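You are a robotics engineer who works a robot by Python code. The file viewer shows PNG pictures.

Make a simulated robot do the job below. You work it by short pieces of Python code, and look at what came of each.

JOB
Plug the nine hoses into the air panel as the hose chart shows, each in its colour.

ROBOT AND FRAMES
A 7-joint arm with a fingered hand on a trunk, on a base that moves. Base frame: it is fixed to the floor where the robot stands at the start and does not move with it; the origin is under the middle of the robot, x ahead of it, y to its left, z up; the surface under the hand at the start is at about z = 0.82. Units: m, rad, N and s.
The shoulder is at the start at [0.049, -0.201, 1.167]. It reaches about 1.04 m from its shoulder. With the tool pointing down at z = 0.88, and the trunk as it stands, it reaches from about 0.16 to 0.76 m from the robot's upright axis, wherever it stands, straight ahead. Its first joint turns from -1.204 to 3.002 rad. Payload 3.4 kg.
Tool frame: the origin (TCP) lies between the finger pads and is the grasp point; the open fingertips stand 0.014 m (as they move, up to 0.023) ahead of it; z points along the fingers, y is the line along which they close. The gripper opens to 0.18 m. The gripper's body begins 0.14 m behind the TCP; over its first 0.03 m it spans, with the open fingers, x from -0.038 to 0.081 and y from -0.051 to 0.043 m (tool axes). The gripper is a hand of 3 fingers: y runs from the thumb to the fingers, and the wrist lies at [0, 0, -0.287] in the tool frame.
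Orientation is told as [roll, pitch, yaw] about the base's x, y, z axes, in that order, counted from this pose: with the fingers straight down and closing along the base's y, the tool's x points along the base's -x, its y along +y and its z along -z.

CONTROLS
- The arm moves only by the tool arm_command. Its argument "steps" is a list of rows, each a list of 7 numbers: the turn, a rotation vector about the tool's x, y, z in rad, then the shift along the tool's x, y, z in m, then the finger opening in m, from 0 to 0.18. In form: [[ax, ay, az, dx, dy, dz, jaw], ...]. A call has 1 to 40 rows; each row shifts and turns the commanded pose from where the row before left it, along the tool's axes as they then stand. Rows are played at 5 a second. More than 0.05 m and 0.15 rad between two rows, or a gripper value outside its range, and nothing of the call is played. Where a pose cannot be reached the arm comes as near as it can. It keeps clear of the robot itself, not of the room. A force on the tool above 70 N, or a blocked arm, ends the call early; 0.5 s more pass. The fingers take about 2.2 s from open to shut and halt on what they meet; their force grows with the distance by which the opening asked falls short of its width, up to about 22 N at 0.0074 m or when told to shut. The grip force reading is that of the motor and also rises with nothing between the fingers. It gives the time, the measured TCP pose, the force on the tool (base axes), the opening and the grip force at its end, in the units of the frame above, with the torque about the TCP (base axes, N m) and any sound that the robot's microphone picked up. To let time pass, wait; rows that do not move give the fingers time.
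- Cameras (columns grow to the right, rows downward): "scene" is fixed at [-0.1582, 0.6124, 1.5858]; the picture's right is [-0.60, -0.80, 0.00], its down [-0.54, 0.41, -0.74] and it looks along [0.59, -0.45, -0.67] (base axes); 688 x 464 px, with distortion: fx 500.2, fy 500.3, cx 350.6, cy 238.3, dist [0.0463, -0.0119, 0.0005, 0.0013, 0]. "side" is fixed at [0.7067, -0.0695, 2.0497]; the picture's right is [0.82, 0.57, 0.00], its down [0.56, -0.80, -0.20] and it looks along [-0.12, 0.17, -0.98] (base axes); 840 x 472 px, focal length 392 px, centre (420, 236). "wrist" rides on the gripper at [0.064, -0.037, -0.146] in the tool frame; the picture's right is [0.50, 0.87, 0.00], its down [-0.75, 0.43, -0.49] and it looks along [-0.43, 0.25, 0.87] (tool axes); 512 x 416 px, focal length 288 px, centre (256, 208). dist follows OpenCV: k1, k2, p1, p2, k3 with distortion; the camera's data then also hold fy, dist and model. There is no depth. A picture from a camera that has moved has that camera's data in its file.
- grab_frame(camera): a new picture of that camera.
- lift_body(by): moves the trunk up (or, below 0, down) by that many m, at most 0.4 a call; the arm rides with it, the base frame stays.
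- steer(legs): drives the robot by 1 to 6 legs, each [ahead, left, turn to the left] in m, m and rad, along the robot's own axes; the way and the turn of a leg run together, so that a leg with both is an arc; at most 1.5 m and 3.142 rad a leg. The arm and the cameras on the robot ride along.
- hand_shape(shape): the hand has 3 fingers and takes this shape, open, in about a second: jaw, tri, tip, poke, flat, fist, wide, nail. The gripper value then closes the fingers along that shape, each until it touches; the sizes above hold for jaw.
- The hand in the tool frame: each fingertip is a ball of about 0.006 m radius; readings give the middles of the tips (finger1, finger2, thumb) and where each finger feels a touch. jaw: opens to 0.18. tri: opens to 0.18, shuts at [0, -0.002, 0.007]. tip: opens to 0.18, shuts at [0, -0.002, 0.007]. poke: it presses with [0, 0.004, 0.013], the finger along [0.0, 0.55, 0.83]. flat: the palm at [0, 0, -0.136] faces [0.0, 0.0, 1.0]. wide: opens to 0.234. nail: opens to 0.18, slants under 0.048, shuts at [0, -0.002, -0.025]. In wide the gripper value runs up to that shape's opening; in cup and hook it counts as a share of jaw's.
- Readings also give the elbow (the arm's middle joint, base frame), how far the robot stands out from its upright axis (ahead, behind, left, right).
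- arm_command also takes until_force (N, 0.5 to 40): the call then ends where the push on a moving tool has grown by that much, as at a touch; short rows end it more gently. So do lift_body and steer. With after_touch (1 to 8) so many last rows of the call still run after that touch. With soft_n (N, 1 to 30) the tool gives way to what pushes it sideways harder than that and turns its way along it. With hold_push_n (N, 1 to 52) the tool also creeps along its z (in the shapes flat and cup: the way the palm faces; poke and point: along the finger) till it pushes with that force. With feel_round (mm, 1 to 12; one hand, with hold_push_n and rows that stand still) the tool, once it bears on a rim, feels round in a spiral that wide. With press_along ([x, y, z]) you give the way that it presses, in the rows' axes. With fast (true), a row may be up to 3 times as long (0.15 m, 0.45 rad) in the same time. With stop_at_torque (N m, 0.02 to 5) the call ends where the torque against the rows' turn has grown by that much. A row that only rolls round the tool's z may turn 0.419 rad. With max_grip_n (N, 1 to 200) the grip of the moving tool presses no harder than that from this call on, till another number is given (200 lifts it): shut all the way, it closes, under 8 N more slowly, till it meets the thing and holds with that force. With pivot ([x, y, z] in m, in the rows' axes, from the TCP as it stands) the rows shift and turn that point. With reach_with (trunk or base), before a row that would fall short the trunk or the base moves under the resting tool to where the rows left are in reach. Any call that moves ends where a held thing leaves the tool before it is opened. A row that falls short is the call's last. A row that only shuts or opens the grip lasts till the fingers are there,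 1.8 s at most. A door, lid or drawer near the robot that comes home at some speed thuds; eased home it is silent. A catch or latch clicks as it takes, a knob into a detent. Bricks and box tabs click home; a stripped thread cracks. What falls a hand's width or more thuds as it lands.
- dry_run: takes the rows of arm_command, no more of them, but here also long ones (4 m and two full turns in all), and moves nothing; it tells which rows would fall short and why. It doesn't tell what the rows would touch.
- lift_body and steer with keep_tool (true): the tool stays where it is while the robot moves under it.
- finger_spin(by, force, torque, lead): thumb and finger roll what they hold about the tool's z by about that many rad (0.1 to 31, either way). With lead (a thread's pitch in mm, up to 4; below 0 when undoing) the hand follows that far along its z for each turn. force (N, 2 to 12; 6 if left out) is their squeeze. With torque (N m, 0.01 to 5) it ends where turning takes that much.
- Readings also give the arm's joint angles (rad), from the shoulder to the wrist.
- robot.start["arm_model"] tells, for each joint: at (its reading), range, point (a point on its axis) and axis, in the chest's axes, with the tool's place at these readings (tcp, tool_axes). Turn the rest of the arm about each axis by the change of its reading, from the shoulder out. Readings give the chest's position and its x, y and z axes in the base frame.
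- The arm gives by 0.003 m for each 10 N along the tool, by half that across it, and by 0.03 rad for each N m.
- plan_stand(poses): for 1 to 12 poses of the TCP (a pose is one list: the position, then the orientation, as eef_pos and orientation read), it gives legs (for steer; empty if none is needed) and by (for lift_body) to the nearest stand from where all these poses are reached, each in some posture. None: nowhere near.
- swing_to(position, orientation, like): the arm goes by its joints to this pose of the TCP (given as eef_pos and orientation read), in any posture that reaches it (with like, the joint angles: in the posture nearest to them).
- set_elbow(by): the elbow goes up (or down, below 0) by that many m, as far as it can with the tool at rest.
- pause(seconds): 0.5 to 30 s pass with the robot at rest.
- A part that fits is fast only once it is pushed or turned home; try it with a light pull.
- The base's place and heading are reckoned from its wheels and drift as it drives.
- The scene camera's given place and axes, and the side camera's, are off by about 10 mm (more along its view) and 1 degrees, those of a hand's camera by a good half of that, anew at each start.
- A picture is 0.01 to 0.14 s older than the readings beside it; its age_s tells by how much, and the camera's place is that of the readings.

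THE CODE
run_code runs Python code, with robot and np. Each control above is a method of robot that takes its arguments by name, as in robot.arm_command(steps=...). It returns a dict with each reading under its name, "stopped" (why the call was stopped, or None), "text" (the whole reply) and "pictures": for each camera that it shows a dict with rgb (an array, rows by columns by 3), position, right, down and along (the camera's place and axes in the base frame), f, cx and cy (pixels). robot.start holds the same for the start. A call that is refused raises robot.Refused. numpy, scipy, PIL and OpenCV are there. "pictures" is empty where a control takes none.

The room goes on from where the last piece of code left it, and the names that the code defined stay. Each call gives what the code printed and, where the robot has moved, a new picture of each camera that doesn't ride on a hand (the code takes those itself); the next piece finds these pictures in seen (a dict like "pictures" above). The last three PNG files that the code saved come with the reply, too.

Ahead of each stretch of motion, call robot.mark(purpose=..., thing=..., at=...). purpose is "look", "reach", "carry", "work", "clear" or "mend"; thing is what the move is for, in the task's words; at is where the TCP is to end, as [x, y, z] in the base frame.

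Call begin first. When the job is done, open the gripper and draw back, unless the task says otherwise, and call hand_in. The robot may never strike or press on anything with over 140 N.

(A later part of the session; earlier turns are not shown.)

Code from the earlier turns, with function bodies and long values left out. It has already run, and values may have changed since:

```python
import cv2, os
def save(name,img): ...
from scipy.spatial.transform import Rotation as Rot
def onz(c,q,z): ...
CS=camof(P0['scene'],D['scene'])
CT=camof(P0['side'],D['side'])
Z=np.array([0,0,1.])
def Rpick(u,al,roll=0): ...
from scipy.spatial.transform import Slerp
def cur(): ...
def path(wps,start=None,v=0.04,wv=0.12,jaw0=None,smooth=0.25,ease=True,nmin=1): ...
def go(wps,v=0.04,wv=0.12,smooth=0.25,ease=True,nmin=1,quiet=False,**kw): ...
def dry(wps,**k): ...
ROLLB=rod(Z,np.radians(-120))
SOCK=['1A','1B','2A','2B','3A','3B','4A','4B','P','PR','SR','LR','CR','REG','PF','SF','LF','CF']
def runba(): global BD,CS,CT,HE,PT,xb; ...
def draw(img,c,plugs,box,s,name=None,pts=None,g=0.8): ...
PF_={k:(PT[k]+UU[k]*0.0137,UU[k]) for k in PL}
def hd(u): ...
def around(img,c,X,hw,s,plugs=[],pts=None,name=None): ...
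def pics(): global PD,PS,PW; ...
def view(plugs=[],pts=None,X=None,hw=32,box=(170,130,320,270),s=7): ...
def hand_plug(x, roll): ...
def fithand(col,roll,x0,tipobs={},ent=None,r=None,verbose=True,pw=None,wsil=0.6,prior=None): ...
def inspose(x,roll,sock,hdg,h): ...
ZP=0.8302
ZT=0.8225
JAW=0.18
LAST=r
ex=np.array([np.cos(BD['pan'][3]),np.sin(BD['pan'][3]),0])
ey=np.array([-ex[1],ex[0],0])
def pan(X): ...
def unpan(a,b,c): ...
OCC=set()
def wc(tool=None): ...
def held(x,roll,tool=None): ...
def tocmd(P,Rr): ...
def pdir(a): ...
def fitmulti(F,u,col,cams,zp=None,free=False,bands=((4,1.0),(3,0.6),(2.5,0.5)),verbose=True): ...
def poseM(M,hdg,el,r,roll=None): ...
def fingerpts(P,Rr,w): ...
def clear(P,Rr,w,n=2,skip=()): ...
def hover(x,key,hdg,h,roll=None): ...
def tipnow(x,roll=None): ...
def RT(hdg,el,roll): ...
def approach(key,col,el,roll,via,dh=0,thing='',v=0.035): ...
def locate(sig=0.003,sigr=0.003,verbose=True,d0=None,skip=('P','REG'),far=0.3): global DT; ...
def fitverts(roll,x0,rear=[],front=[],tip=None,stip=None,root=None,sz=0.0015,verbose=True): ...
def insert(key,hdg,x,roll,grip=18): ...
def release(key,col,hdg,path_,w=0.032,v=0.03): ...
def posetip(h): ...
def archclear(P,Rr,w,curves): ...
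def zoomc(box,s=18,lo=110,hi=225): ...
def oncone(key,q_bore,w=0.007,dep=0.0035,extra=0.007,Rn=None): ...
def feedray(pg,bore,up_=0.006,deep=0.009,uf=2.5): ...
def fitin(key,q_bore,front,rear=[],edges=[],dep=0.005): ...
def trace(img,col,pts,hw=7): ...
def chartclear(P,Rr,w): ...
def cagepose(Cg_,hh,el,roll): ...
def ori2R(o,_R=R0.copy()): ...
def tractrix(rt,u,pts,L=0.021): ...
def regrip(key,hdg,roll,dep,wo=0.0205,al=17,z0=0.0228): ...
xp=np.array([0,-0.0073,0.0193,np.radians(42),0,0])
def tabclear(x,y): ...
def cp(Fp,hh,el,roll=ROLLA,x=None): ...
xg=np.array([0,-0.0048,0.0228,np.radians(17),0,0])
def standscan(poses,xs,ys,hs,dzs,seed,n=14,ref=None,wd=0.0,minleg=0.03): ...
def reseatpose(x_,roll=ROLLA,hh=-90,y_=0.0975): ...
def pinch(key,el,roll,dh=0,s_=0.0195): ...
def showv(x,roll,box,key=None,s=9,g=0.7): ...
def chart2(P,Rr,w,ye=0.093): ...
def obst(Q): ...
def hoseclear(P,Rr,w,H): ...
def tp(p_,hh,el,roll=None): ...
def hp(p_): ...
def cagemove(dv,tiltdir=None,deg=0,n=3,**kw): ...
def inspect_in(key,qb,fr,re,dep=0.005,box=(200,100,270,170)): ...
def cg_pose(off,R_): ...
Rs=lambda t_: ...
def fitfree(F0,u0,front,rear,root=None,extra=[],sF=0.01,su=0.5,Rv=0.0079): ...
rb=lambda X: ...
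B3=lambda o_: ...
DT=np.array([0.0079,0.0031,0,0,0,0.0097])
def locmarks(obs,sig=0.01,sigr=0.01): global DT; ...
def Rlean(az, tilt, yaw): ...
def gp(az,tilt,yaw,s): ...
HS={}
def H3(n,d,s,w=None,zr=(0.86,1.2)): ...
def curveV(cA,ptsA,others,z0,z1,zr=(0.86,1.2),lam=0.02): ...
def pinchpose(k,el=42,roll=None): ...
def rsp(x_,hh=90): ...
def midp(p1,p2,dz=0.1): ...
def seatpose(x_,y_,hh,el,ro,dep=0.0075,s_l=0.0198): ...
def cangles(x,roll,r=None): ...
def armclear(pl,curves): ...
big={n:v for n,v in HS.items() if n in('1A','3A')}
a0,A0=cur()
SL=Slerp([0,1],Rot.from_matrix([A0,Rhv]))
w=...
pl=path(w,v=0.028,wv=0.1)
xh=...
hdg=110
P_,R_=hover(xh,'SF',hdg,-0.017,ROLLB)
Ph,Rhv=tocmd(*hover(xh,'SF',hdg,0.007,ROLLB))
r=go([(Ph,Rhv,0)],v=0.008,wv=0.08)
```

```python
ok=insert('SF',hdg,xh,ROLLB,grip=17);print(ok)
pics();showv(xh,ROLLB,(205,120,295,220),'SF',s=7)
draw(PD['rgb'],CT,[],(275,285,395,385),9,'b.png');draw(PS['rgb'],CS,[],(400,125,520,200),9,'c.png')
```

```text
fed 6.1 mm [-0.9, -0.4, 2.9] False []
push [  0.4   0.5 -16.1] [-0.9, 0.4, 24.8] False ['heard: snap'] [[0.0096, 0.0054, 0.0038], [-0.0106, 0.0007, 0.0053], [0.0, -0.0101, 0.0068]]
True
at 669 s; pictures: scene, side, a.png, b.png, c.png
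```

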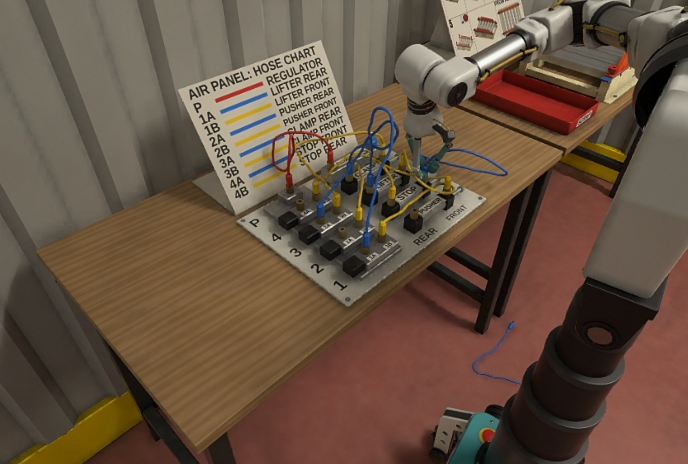

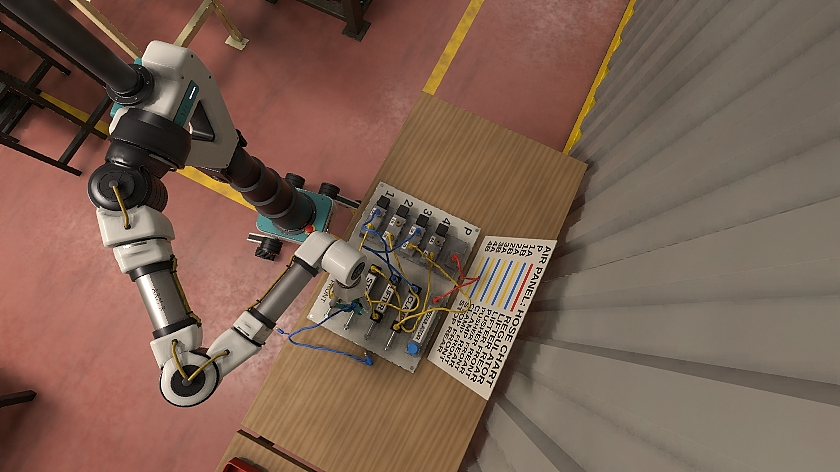

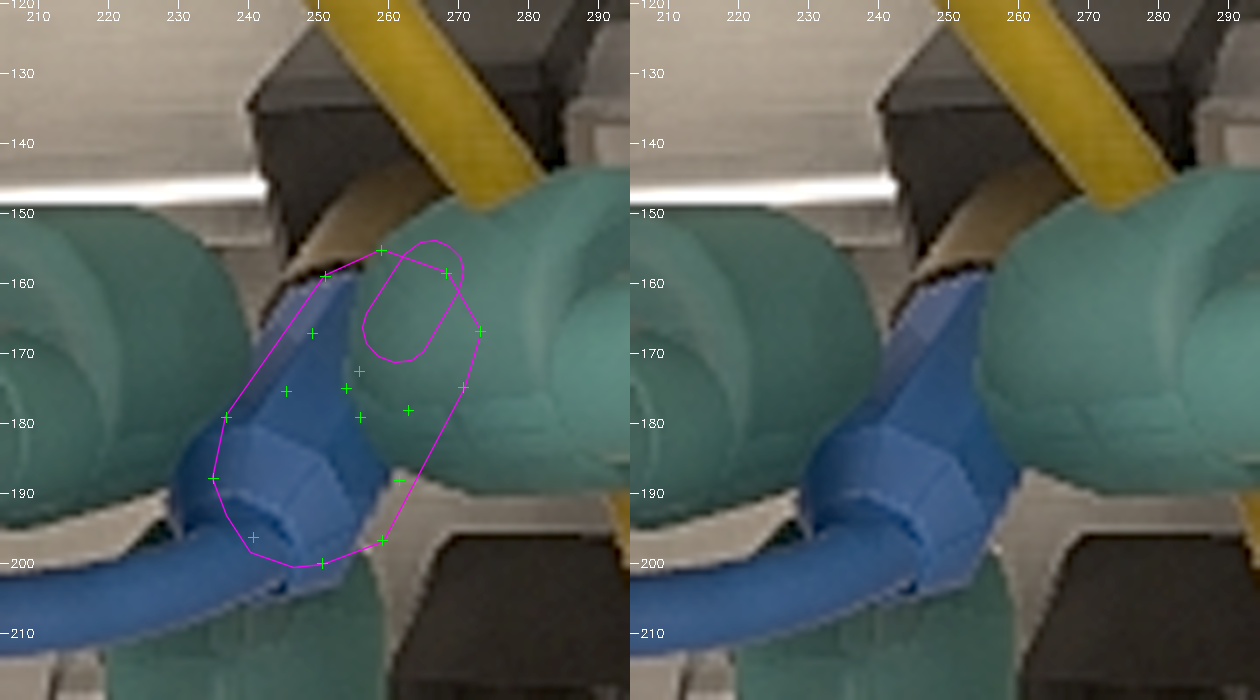

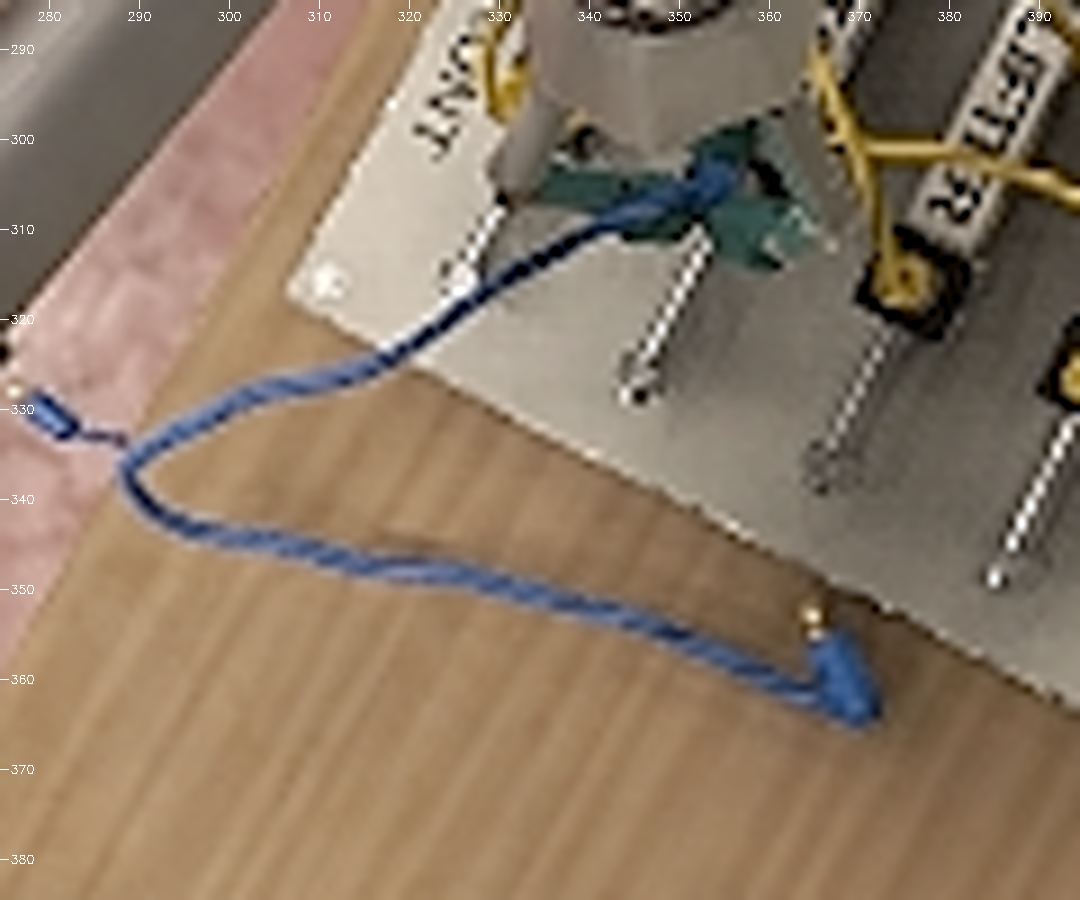

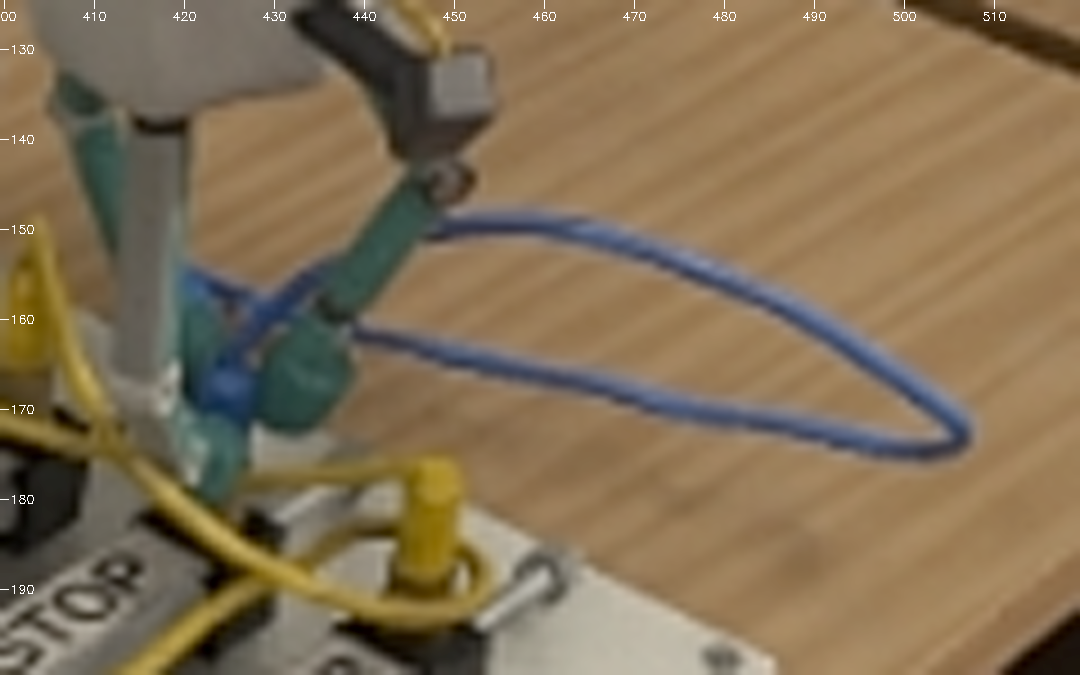

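```python
a0,A0=cur();dz=Z*0.013
T1=a0+Z*0.06+pdir(125)*0.014;T2=unpan(0.075,-0.295,1.03);T3=unpan(0.15,-0.40,1.0)
R2_=RT(110,92,ROLLB);R3_=RT(125,68,ROLLB)
w=[(a0+Z*0.03+pdir(110)*0.006,A0,0.03),(T1,A0,0.03),(T2,R2_,0.03),(T3,R3_,0.03)]
r=dry(w,v=0.03);pl=path(w,v=0.03)
for (p_,R_,j),ac in zip(pl,armclear(pl,[HS['1A']])): print(pan(p_).round(3),clear(p_+DT[:3],R_,0.03,1),archclear(p_+DT[:3],R_,0.03,big),ac)
assert 'every row' in r['text']
release('SF','B',110,[(T1-a0-dz,None),(T2-a0-dz,R2_),(T3-a0-dz,R3_)],w=0.03,v=0.03)
draw(PW['rgb'],wc(),[],(0,0,512,416),2,'a.png',[PT['s3'],PT['s4']]);draw(PD['rgb'],CT,[],(275,285,395,385),9,'b.png');draw(PS['rgb'],CS,[],(400,125,520,200),9,'c.png')
```

```text
11 every row is in reach
fingertips at the last pose, as now bent (base frame): [[0.623, -0.24, 0.99], [0.639, -0.249, 0.981], [0.626, -0.256, 0.981]]
[ 0.065 -0.278  0.916] [(15.5, 'SF', 'f1', 0)] (0.042, '1A', 74) (0.3, 0.049)
[ 0.063 -0.273  0.939] [(38.2, 'SF', 'f1', 0)] (0.048, '3A', 72) (0.27, 0.06)
[ 0.06  -0.271  0.967] [(54.6, 'PF', 'th', 0)] (0.054, '3A', 21) (0.25, 0.084)
[ 0.066 -0.281  0.993] [(75.4, 'LF', 'f2', 0)] (0.07, '3A', 16) (0.25, 0.135)
[ 0.072 -0.291  1.02 ] [(96.7, 'LF', 'f2', 0)] (0.09, '3A', 16) (0.29, 0.186)
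[ 0.085 -0.309  1.026] [(101.4, 'LF', 'f2', 0)] (0.119, '3A', 16) (0.38, 0.226)
[ 0.102 -0.333  1.019] [(98.8, 'LF', 'f2', 0)] (0.151, '3A', 16) (0.51, 0.262)
[ 0.118 -0.356  1.013] [(101.8, 'LF', 'f1', 0)] (0.177, '3A', 8) (0.57, 0.302)
[ 0.135 -0.379  1.006] [(108.5, 'LF', 'f1', 0)] (0.201, '3A', 8) (0.56, 0.343)
[ 0.145 -0.393  1.002] [(115.5, 'LF', 'f1', 0)] (0.214, '3A', 8) (0.53, 0.369)
[ 0.15 -0.4   1.  ] [(119.8, 'LF', 'f1', 0)] (0.221, '3A', 7) (0.51, 0.38)
eased [2.5, 1.0, 1.2] []
[0.0, 0.8, -0.1] None []
at 675 s; pictures: scene, side, a.png, b.png, c.png
```

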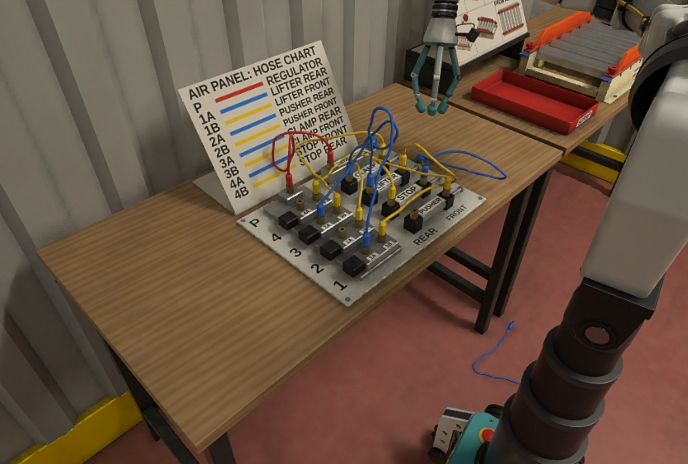

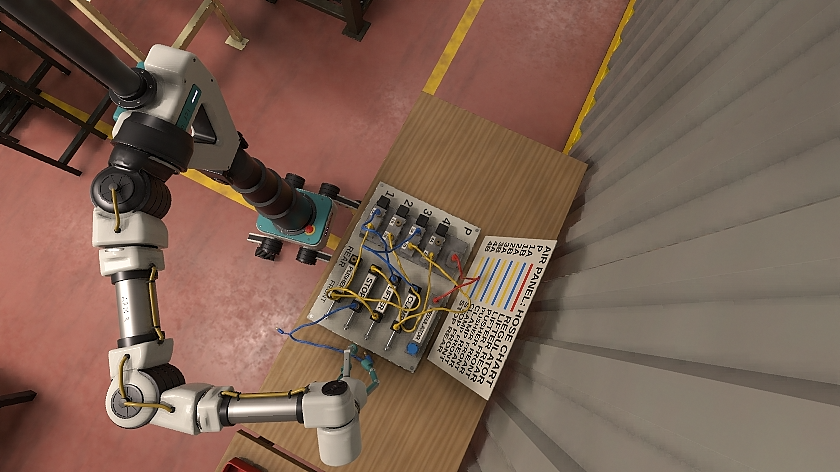

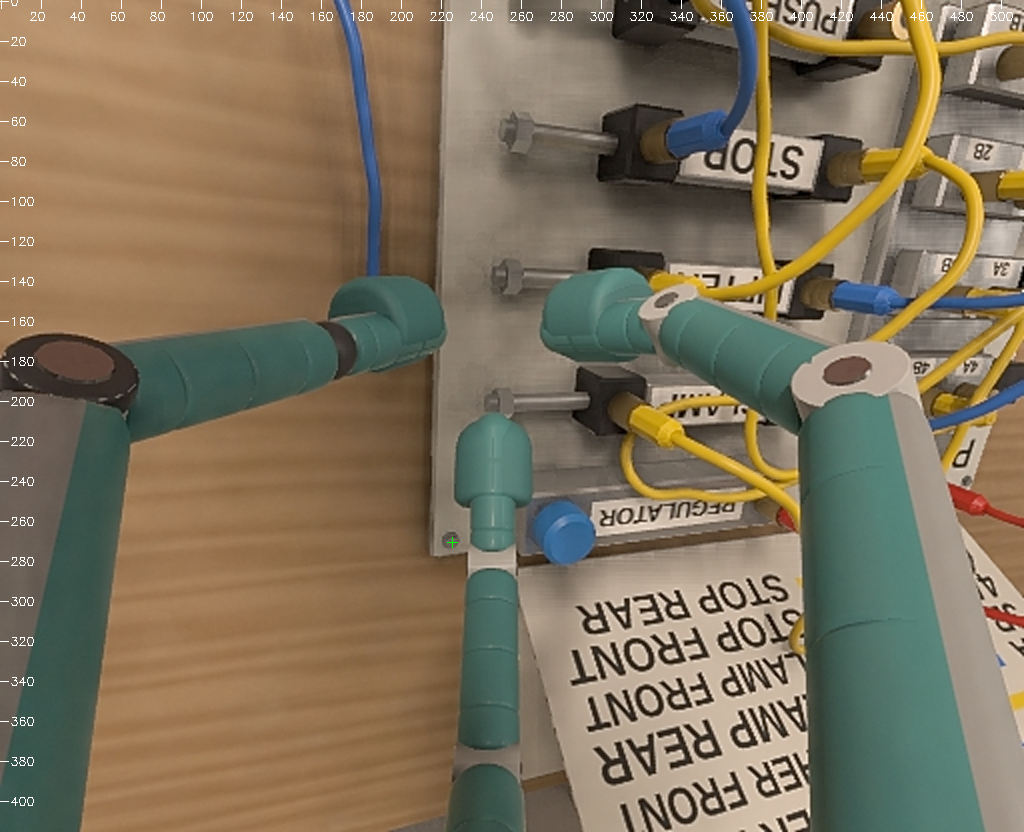

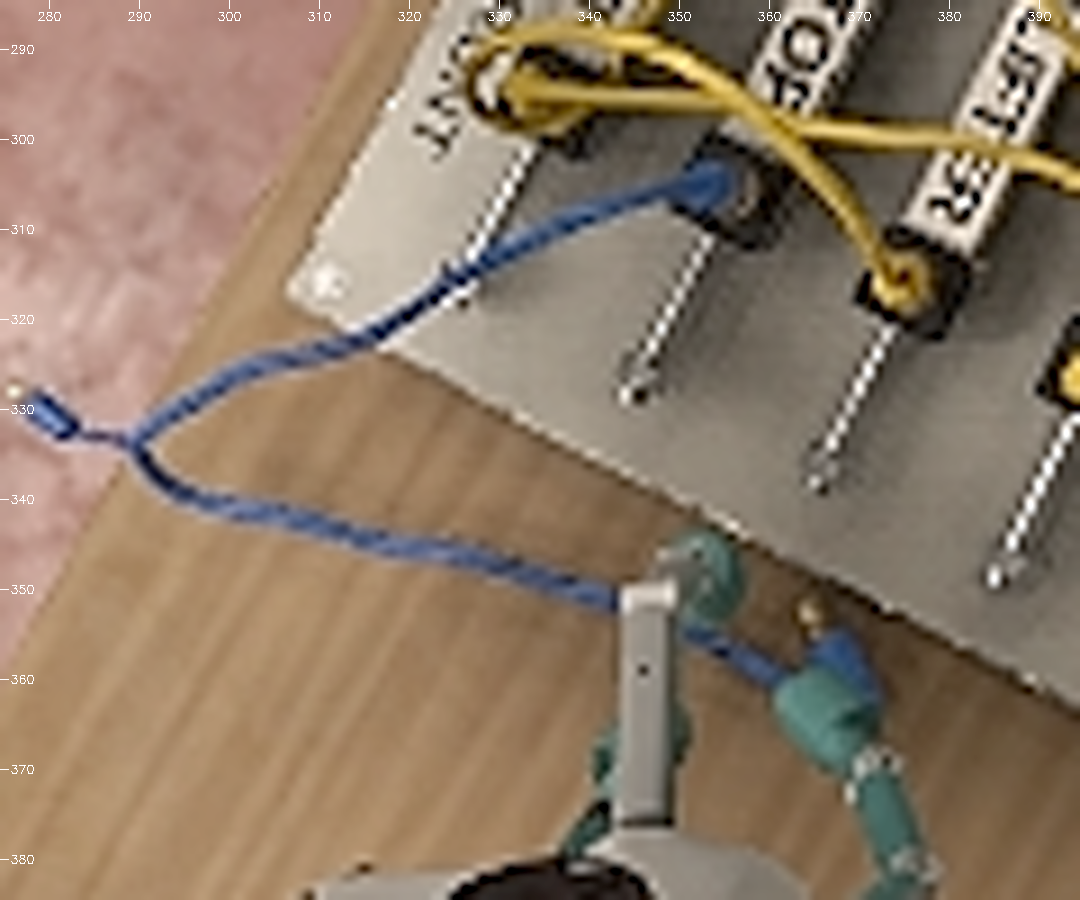

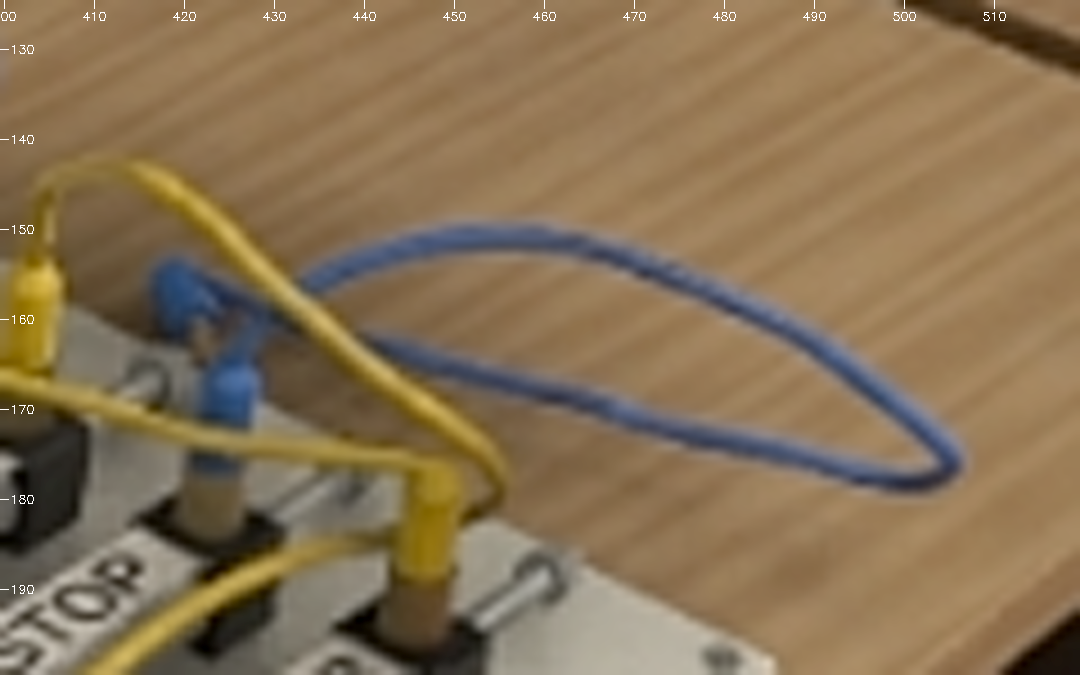

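```python
X1=onz(CT,(366.2,356),ZP);X2=onz(CT,(371,364.3),ZP);u0=(X1-X2)/np.linalg.norm(X1-X2);print(pan(X1),hd(u0)-hd(ex))
PF_['B3b']=fitmulti(X1,u0,'B',[(CS,PS['rgb'],'s'),(CT,PD['rgb'],'d')],bands=((3,0.8),(2.5,0.5)))
Hd=[(365,362),(360,360.3),(351,355),(342,351.5),(330,347.7),(318,345),(306,342),(296,339),(290,334),(294,330),(303,325),(316,321.5),(328,313.5),(340,308),(349,305.5)]
Hs=[(419,154.5),(425,157),(440,162.5),(455,166.5),(470,170.5),(485,174.5),(497,177.7),(505,177),(503,172),(492,162),(480,156.5),(465,151.5),(452,150.3),(440,152.5),(432,157.5),(426,163)]
HB=curveV(CT,Hd,[(CS,Hs)],0.832,0.93,zr=(0.824,1.0),lam=0.05);print(pan(HB).round(3))
save('a.png',np.hstack([around(PS['rgb'],CS,X1,16,20,[PF_['B3b'],(X1,u0)],None),around(PD['rgb'],CT,X1,16,20,[PF_['B3b'],(X1,u0)],None)]))
```

```text
[ 0.1605 -0.3985  0.8302] 148.4
F [ 0.1621 -0.3979  0.8302] hdg(panel) 140.8 pitch 0.0 rms [('s', 80, 0.33), ('d', 47, 0.14)]
[[ 0.165 -0.415  0.832]
 [ 0.15  -0.417  0.832]
 [ 0.119 -0.415  0.837]
 [ 0.091 -0.417  0.841]
 [ 0.054 -0.423  0.845]
 [ 0.019 -0.431  0.847]
 [-0.016 -0.439  0.849]
 [-0.046 -0.444  0.854]
 [-0.065 -0.436  0.869]
 [-0.06  -0.421  0.872]
 [-0.041 -0.396  0.881]
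 [-0.009 -0.369  0.892]
 [ 0.015 -0.333  0.91 ]
 [ 0.04  -0.303  0.923]
 [ 0.061 -0.285  0.93 ]]
at 675 s; pictures: a.png
```

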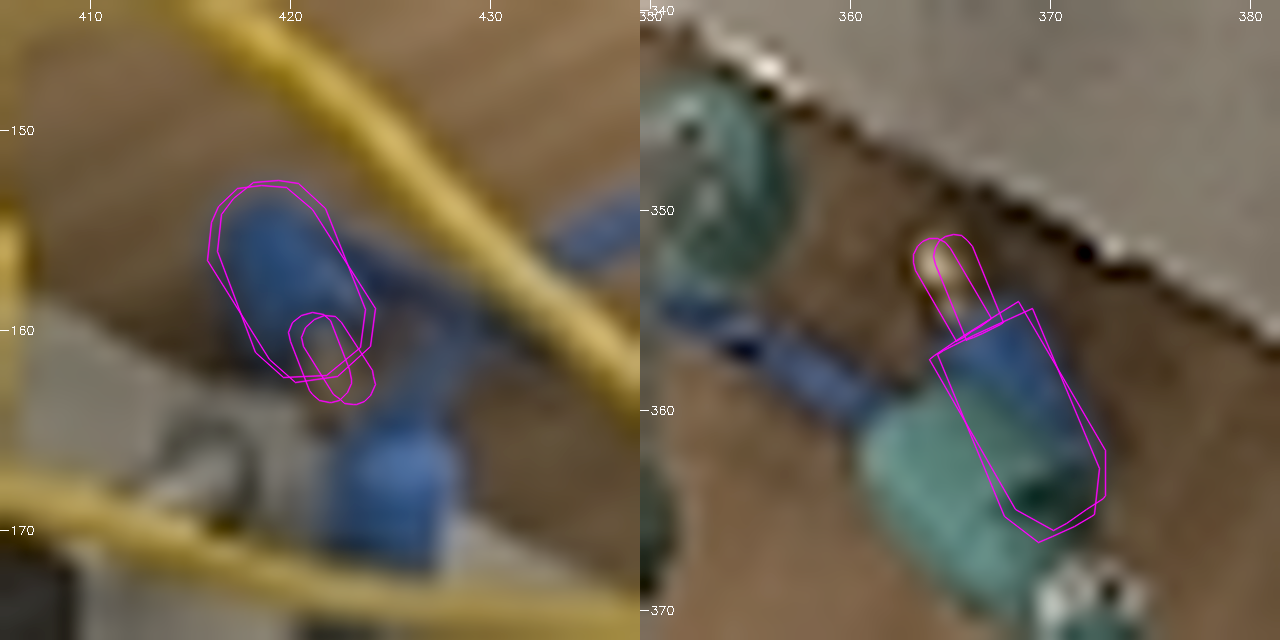

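```python
PF_['B3b']=((X1+PF_['B3b'][0])/2,pdir(146));F,u=PF_['B3b']
pp=poseM(F-u*0.0205+Z*(0.0025+ZT-F[2]),146,43,0.0158,ROLLB)
up1=(pp[0]+Z*0.12-ey*0.02-ex*0.01,RT(155,45,ROLLB))
f4=hover(xp,'4A',92,-0.008);g4=hover(xg,'4A',92,-0.015)
res=standscan([cur(),pp,up1,(unpan(0.2,-0.36,1.14),RT(140,52,ROLLB)),(unpan(0.24,-0.15,1.15),RT(110,75,ROLLB)),f4,g4],[0.06,0.09,0.12,0.15],[-0.1,-0.05,0.0,0.05],[0.3,0.45,0.6,0.75],[0.11],np.array(LAST['joint angles']),n=10)
```

```text
0.18 (0.12, -0.05, 0.75, 0.11) [0.3, 0.5, 0.24, 0.18, 0.24, 0.3, 0.53] [ 1.39  2.12 -1.41  2.22  2.03 -1.4  -0.49]
0.17 (0.12, -0.05, 0.45, 0.11) [0.38, 0.4, 0.24, 0.17, 0.55, 0.21, 0.56] [ 1.4   1.66 -1.32  2.14  1.97 -1.49 -0.37]
0.17 (0.15, -0.05, 0.45, 0.11) [0.28, 0.44, 0.25, 0.17, 0.46, 0.23, 0.56] [ 1.39  1.72 -1.31  2.23  1.97 -1.46 -0.35]
0.17 (0.15, 0.0, 0.3, 0.11) [0.39, 0.39, 0.23, 0.17, 0.51, 0.2, 0.56] [ 1.46  1.56 -1.35  2.12  1.96 -1.54 -0.43]
0.15 (0.09, -0.1, 0.6, 0.11) [0.38, 0.43, 0.23, 0.15, 0.59, 0.18, 0.54] [ 1.39  1.74 -1.32  2.13  1.98 -1.44 -0.32]
0.15 (0.09, -0.05, 0.45, 0.11) [0.48, 0.36, 0.21, 0.15, 0.6, 0.2, 0.55] [ 1.44  1.59 -1.34  2.04  1.96 -1.52 -0.4 ]
0.15 (0.12, 0.0, 0.3, 0.11) [0.44, 0.34, 0.2, 0.15, 0.6, 0.21, 0.56] [ 1.51  1.5  -1.4   2.02  1.95 -1.56 -0.46]
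0.15 (0.15, -0.1, 0.75, 0.11) [0.15, 0.54, 0.32, 0.22, 0.31, 0.27, 0.54] [ 1.39  2.1  -1.39  2.36  2.   -1.34 -0.33]
0.14 (0.06, -0.1, 0.6, 0.11) [0.48, 0.37, 0.21, 0.14, 0.58, 0.16, 0.53] [ 1.39  1.68 -1.31  2.03  1.97 -1.47 -0.36]
0.14 (0.12, -0.1, 0.75, 0.11) [0.24, 0.52, 0.27, 0.14, 0.31, 0.25, 0.54] [ 1.39  2.03 -1.38  2.27  2.01 -1.36 -0.36]
at 675 s; pictures: none, as the robot has not moved
```

```python
import inspect
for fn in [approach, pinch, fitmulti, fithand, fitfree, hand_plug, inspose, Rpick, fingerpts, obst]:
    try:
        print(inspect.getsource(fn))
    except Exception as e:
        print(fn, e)
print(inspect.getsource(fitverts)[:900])
pics()
save('a.png',cv2.resize(PS['rgb'],None,fx=2,fy=2,interpolation=cv2.INTER_CUBIC))
save('b.png',cv2.resize(PD['rgb'],None,fx=2,fy=2,interpolation=cv2.INTER_CUBIC))
save('c.png',cv2.resize(PW['rgb'],None,fx=2,fy=2,interpolation=cv2.INTER_CUBIC))
print(LAST['text'])
```

```text
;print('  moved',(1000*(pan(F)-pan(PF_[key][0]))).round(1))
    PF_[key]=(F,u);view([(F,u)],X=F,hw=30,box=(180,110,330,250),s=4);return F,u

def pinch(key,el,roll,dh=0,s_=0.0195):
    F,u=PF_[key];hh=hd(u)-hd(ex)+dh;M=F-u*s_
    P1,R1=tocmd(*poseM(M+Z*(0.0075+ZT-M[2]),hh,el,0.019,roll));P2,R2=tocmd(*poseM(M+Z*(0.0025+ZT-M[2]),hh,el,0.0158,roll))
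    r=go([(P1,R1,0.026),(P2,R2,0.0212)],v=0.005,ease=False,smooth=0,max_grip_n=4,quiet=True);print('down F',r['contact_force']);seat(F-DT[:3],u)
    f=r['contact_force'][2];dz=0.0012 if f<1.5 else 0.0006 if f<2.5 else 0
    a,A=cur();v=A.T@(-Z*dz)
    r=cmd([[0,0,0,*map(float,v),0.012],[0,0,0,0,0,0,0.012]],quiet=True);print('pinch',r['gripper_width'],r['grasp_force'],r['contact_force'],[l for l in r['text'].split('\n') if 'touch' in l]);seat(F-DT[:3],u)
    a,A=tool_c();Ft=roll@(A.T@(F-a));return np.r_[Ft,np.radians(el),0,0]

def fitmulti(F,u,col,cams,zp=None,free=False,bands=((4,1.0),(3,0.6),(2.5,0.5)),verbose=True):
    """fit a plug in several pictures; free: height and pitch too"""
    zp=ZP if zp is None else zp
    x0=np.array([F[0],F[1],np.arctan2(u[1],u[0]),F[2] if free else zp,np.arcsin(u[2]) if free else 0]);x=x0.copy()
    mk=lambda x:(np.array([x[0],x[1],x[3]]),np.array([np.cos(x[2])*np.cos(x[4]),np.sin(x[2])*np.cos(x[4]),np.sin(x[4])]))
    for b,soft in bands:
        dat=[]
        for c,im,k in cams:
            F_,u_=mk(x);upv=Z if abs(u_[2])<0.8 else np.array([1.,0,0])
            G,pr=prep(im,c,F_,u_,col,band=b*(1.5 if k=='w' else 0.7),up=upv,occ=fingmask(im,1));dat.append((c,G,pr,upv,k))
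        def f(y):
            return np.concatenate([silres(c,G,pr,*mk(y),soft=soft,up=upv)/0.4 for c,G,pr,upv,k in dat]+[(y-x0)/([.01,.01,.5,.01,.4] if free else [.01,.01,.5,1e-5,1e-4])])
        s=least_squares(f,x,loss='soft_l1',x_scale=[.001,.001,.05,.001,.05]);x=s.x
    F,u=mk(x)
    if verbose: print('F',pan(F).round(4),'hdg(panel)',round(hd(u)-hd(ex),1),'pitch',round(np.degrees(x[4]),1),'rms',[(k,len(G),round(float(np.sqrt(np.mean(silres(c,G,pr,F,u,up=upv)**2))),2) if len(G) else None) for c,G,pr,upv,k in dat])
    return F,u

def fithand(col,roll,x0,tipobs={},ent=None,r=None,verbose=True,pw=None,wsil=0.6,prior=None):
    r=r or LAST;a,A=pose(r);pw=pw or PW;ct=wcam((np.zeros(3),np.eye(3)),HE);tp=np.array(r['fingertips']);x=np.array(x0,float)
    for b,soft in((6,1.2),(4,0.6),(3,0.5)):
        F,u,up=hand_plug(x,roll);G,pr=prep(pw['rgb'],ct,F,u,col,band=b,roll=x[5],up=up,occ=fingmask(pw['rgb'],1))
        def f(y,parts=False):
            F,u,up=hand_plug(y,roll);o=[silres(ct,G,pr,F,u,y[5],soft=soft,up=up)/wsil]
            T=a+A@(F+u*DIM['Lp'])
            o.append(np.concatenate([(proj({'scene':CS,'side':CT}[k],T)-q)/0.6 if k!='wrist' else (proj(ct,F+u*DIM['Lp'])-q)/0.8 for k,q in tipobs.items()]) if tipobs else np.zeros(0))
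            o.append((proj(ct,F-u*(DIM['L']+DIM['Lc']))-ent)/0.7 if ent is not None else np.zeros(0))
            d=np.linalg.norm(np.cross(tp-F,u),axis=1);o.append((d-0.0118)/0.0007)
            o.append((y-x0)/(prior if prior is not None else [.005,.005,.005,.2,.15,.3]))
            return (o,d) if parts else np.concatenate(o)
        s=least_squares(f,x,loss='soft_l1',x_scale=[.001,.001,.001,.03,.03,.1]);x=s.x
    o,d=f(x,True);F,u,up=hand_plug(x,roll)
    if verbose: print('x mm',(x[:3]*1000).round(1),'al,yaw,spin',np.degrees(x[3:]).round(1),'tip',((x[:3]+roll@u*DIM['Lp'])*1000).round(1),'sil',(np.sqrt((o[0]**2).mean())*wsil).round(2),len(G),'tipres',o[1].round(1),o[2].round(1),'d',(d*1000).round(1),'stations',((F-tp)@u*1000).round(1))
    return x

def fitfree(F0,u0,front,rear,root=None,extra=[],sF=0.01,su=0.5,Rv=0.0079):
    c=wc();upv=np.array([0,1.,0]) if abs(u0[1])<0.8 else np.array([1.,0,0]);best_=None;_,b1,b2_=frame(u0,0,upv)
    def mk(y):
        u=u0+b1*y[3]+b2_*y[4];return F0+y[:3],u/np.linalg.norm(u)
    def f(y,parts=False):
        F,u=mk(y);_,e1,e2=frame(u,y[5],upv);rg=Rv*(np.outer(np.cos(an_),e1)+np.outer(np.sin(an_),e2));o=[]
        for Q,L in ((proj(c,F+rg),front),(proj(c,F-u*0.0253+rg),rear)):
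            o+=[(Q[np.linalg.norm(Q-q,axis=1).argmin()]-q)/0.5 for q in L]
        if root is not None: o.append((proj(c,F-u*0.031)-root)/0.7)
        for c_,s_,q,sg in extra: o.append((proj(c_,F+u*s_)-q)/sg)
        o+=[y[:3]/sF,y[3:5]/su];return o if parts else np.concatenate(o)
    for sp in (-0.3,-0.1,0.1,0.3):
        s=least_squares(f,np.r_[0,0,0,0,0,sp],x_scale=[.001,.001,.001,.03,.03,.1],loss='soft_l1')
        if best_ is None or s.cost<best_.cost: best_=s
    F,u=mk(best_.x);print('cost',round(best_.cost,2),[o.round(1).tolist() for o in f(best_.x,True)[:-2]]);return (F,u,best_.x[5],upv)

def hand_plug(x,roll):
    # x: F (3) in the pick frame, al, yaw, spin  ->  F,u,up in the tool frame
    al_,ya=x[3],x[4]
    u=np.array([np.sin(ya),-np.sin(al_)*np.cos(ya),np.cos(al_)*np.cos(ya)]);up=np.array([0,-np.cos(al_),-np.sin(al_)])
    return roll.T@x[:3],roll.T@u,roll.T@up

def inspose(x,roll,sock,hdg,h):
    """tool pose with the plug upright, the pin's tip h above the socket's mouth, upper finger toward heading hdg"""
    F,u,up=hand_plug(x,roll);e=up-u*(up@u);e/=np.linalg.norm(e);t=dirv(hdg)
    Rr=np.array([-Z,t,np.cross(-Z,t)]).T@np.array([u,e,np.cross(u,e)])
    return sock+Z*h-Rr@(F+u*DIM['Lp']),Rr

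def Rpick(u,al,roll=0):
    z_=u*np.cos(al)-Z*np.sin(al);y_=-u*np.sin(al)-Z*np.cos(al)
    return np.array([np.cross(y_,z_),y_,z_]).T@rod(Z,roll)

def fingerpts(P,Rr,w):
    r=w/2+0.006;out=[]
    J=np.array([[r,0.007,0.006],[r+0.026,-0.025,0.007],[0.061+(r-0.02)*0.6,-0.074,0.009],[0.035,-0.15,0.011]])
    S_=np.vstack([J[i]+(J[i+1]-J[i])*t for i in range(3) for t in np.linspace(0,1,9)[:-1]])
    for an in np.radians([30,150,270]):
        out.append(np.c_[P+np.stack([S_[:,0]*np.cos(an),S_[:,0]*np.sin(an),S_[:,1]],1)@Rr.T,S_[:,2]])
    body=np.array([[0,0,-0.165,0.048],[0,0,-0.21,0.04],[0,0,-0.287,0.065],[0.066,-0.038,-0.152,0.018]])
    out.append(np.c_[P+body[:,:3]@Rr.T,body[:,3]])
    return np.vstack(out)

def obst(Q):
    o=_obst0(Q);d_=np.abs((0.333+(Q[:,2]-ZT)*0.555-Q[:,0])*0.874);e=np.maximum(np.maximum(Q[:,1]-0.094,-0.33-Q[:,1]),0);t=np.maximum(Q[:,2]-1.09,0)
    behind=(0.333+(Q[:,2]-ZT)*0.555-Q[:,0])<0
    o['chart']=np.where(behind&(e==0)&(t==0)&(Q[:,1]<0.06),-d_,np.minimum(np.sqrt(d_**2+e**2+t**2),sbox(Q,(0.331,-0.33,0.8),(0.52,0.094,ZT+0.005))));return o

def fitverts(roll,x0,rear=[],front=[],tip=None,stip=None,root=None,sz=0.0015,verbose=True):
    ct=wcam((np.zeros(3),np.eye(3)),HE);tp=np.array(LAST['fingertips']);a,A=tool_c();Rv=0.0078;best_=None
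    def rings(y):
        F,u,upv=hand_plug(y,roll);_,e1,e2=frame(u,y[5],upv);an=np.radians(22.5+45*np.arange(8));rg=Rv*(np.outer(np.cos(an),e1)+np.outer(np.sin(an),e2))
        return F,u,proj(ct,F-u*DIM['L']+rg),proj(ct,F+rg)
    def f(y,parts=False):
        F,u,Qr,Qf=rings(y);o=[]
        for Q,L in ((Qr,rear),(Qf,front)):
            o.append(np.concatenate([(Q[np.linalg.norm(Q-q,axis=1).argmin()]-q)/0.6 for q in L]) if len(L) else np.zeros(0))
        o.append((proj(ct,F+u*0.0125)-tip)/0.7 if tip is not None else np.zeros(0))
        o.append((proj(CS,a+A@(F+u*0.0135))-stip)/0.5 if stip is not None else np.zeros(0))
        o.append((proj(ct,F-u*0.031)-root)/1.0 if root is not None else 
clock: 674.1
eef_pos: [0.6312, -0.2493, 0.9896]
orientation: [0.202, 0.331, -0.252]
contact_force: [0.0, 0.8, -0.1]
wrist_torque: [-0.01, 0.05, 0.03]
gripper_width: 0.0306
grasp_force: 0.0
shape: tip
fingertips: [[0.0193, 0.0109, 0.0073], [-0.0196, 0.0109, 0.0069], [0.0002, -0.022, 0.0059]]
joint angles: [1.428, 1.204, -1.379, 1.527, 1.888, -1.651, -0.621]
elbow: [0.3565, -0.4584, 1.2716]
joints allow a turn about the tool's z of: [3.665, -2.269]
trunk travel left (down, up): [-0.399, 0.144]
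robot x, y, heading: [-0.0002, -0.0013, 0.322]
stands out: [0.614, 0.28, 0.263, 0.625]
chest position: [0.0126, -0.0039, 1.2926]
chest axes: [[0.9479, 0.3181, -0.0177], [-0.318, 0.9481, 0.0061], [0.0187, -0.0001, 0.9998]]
at 675 s; pictures: a.png, b.png, c.png
```

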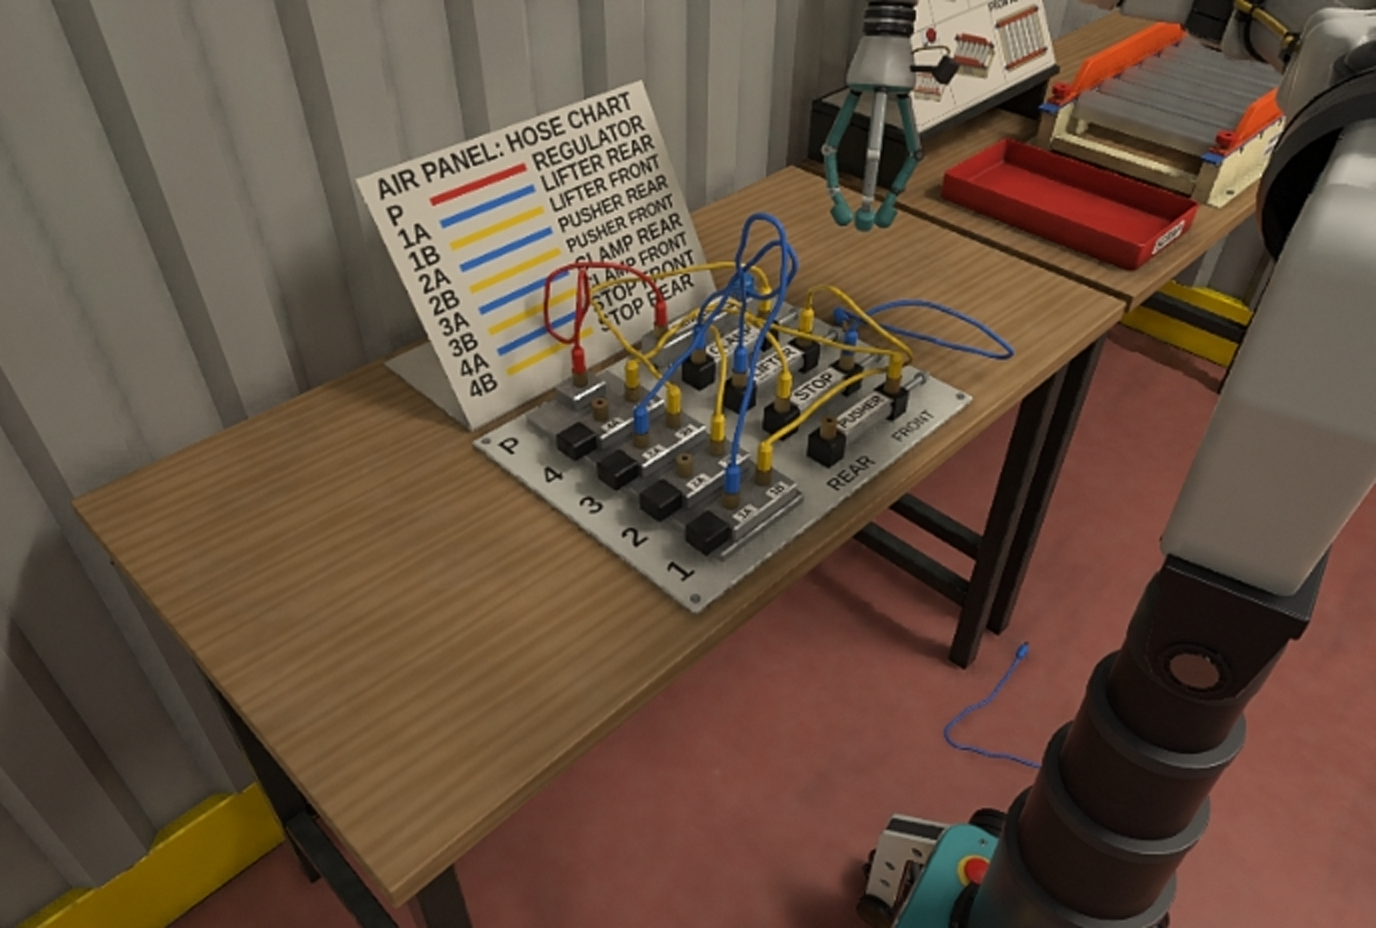

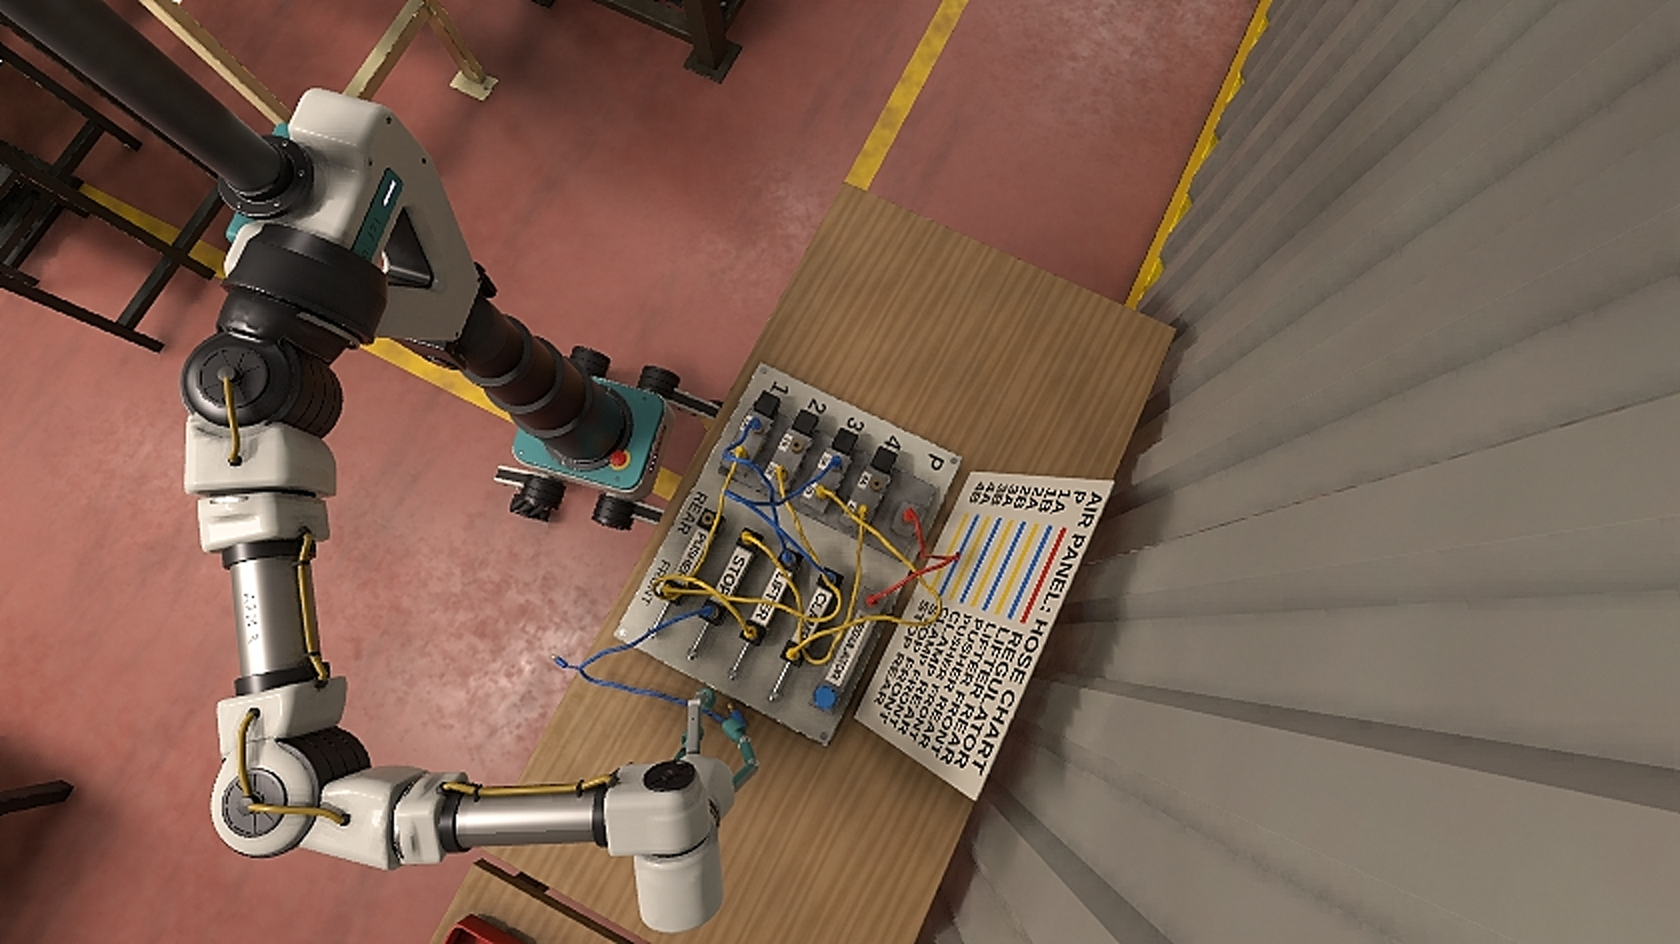

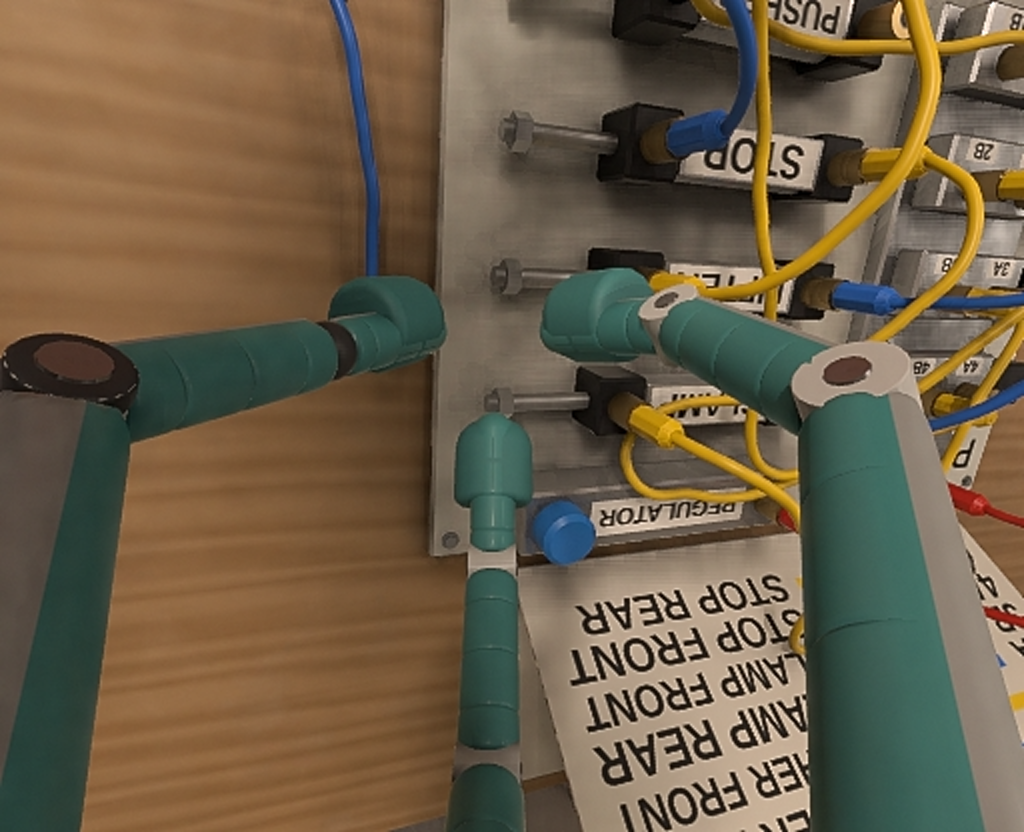

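```python
F,u=PF_['B3b'];print(pan(F),hd(u)-hd(ex));print(pan(HB).round(3))
print(pp)
print(DT, JAW, OCC)
view([(F,u)],X=F,hw=40,box=(130,100,330,250),s=4)
print({k:pan(v[[0,len(v)//2,-1]]).round(3).tolist() for k,v in HS.items()})
```

```text
[ 0.1613 -0.3982  0.8302] 146.0
[[ 0.165 -0.415  0.832]
 [ 0.15  -0.417  0.832]
 [ 0.119 -0.415  0.837]
 [ 0.091 -0.417  0.841]
 [ 0.054 -0.423  0.845]
 [ 0.019 -0.431  0.847]
 [-0.016 -0.439  0.849]
 [-0.046 -0.444  0.854]
 [-0.065 -0.436  0.869]
 [-0.06  -0.421  0.872]
 [-0.041 -0.396  0.881]
 [-0.009 -0.369  0.892]
 [ 0.015 -0.333  0.91 ]
 [ 0.04  -0.303  0.923]
 [ 0.061 -0.285  0.93 ]]
(array([ 0.6602, -0.2536,  0.8356]), array([[-0.7487,  0.0667, -0.6596],
       [-0.1957,  0.9284,  0.316 ],
       [ 0.6334,  0.3657, -0.682 ]]))
[ 0.0008 -0.0009 -0.     -0.      0.      0.007 ] 0.03 {'CR', '2B', 'P', 'SF', 'CF', 'SR', 'LF', '3A', '1A', 'LR', 'REG', '1B', '3B', 'PF', '4B'}
{'2B': [[0.068, -0.05, 0.915], [0.233, -0.195, 0.892], [-0.0, -0.281, 0.915]], '1B': [[0.005, -0.069, 0.909], [-0.008, -0.293, 0.92], [0.131, -0.274, 0.924]], '4B': [[0.205, -0.059, 0.916], [0.236, -0.281, 0.879], [0.076, -0.161, 0.935]], '3B': [[0.136, -0.05, 0.915], [0.363, -0.125, 0.901], [0.209, -0.272, 0.936]], '1A': [[0.0, 0.0, 0.915], [0.063, -0.094, 1.132], [0.136, -0.16, 0.915]], 'P': [[0.271, -0.035, 0.946], [0.357, -0.05, 0.907], [0.276, -0.16, 0.923]], '3A': [[0.136, 0.0, 0.915], [0.043, -0.13, 1.067], [0.204, -0.16, 0.915]]}
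at 675 s; pictures: a.png, b.png
```

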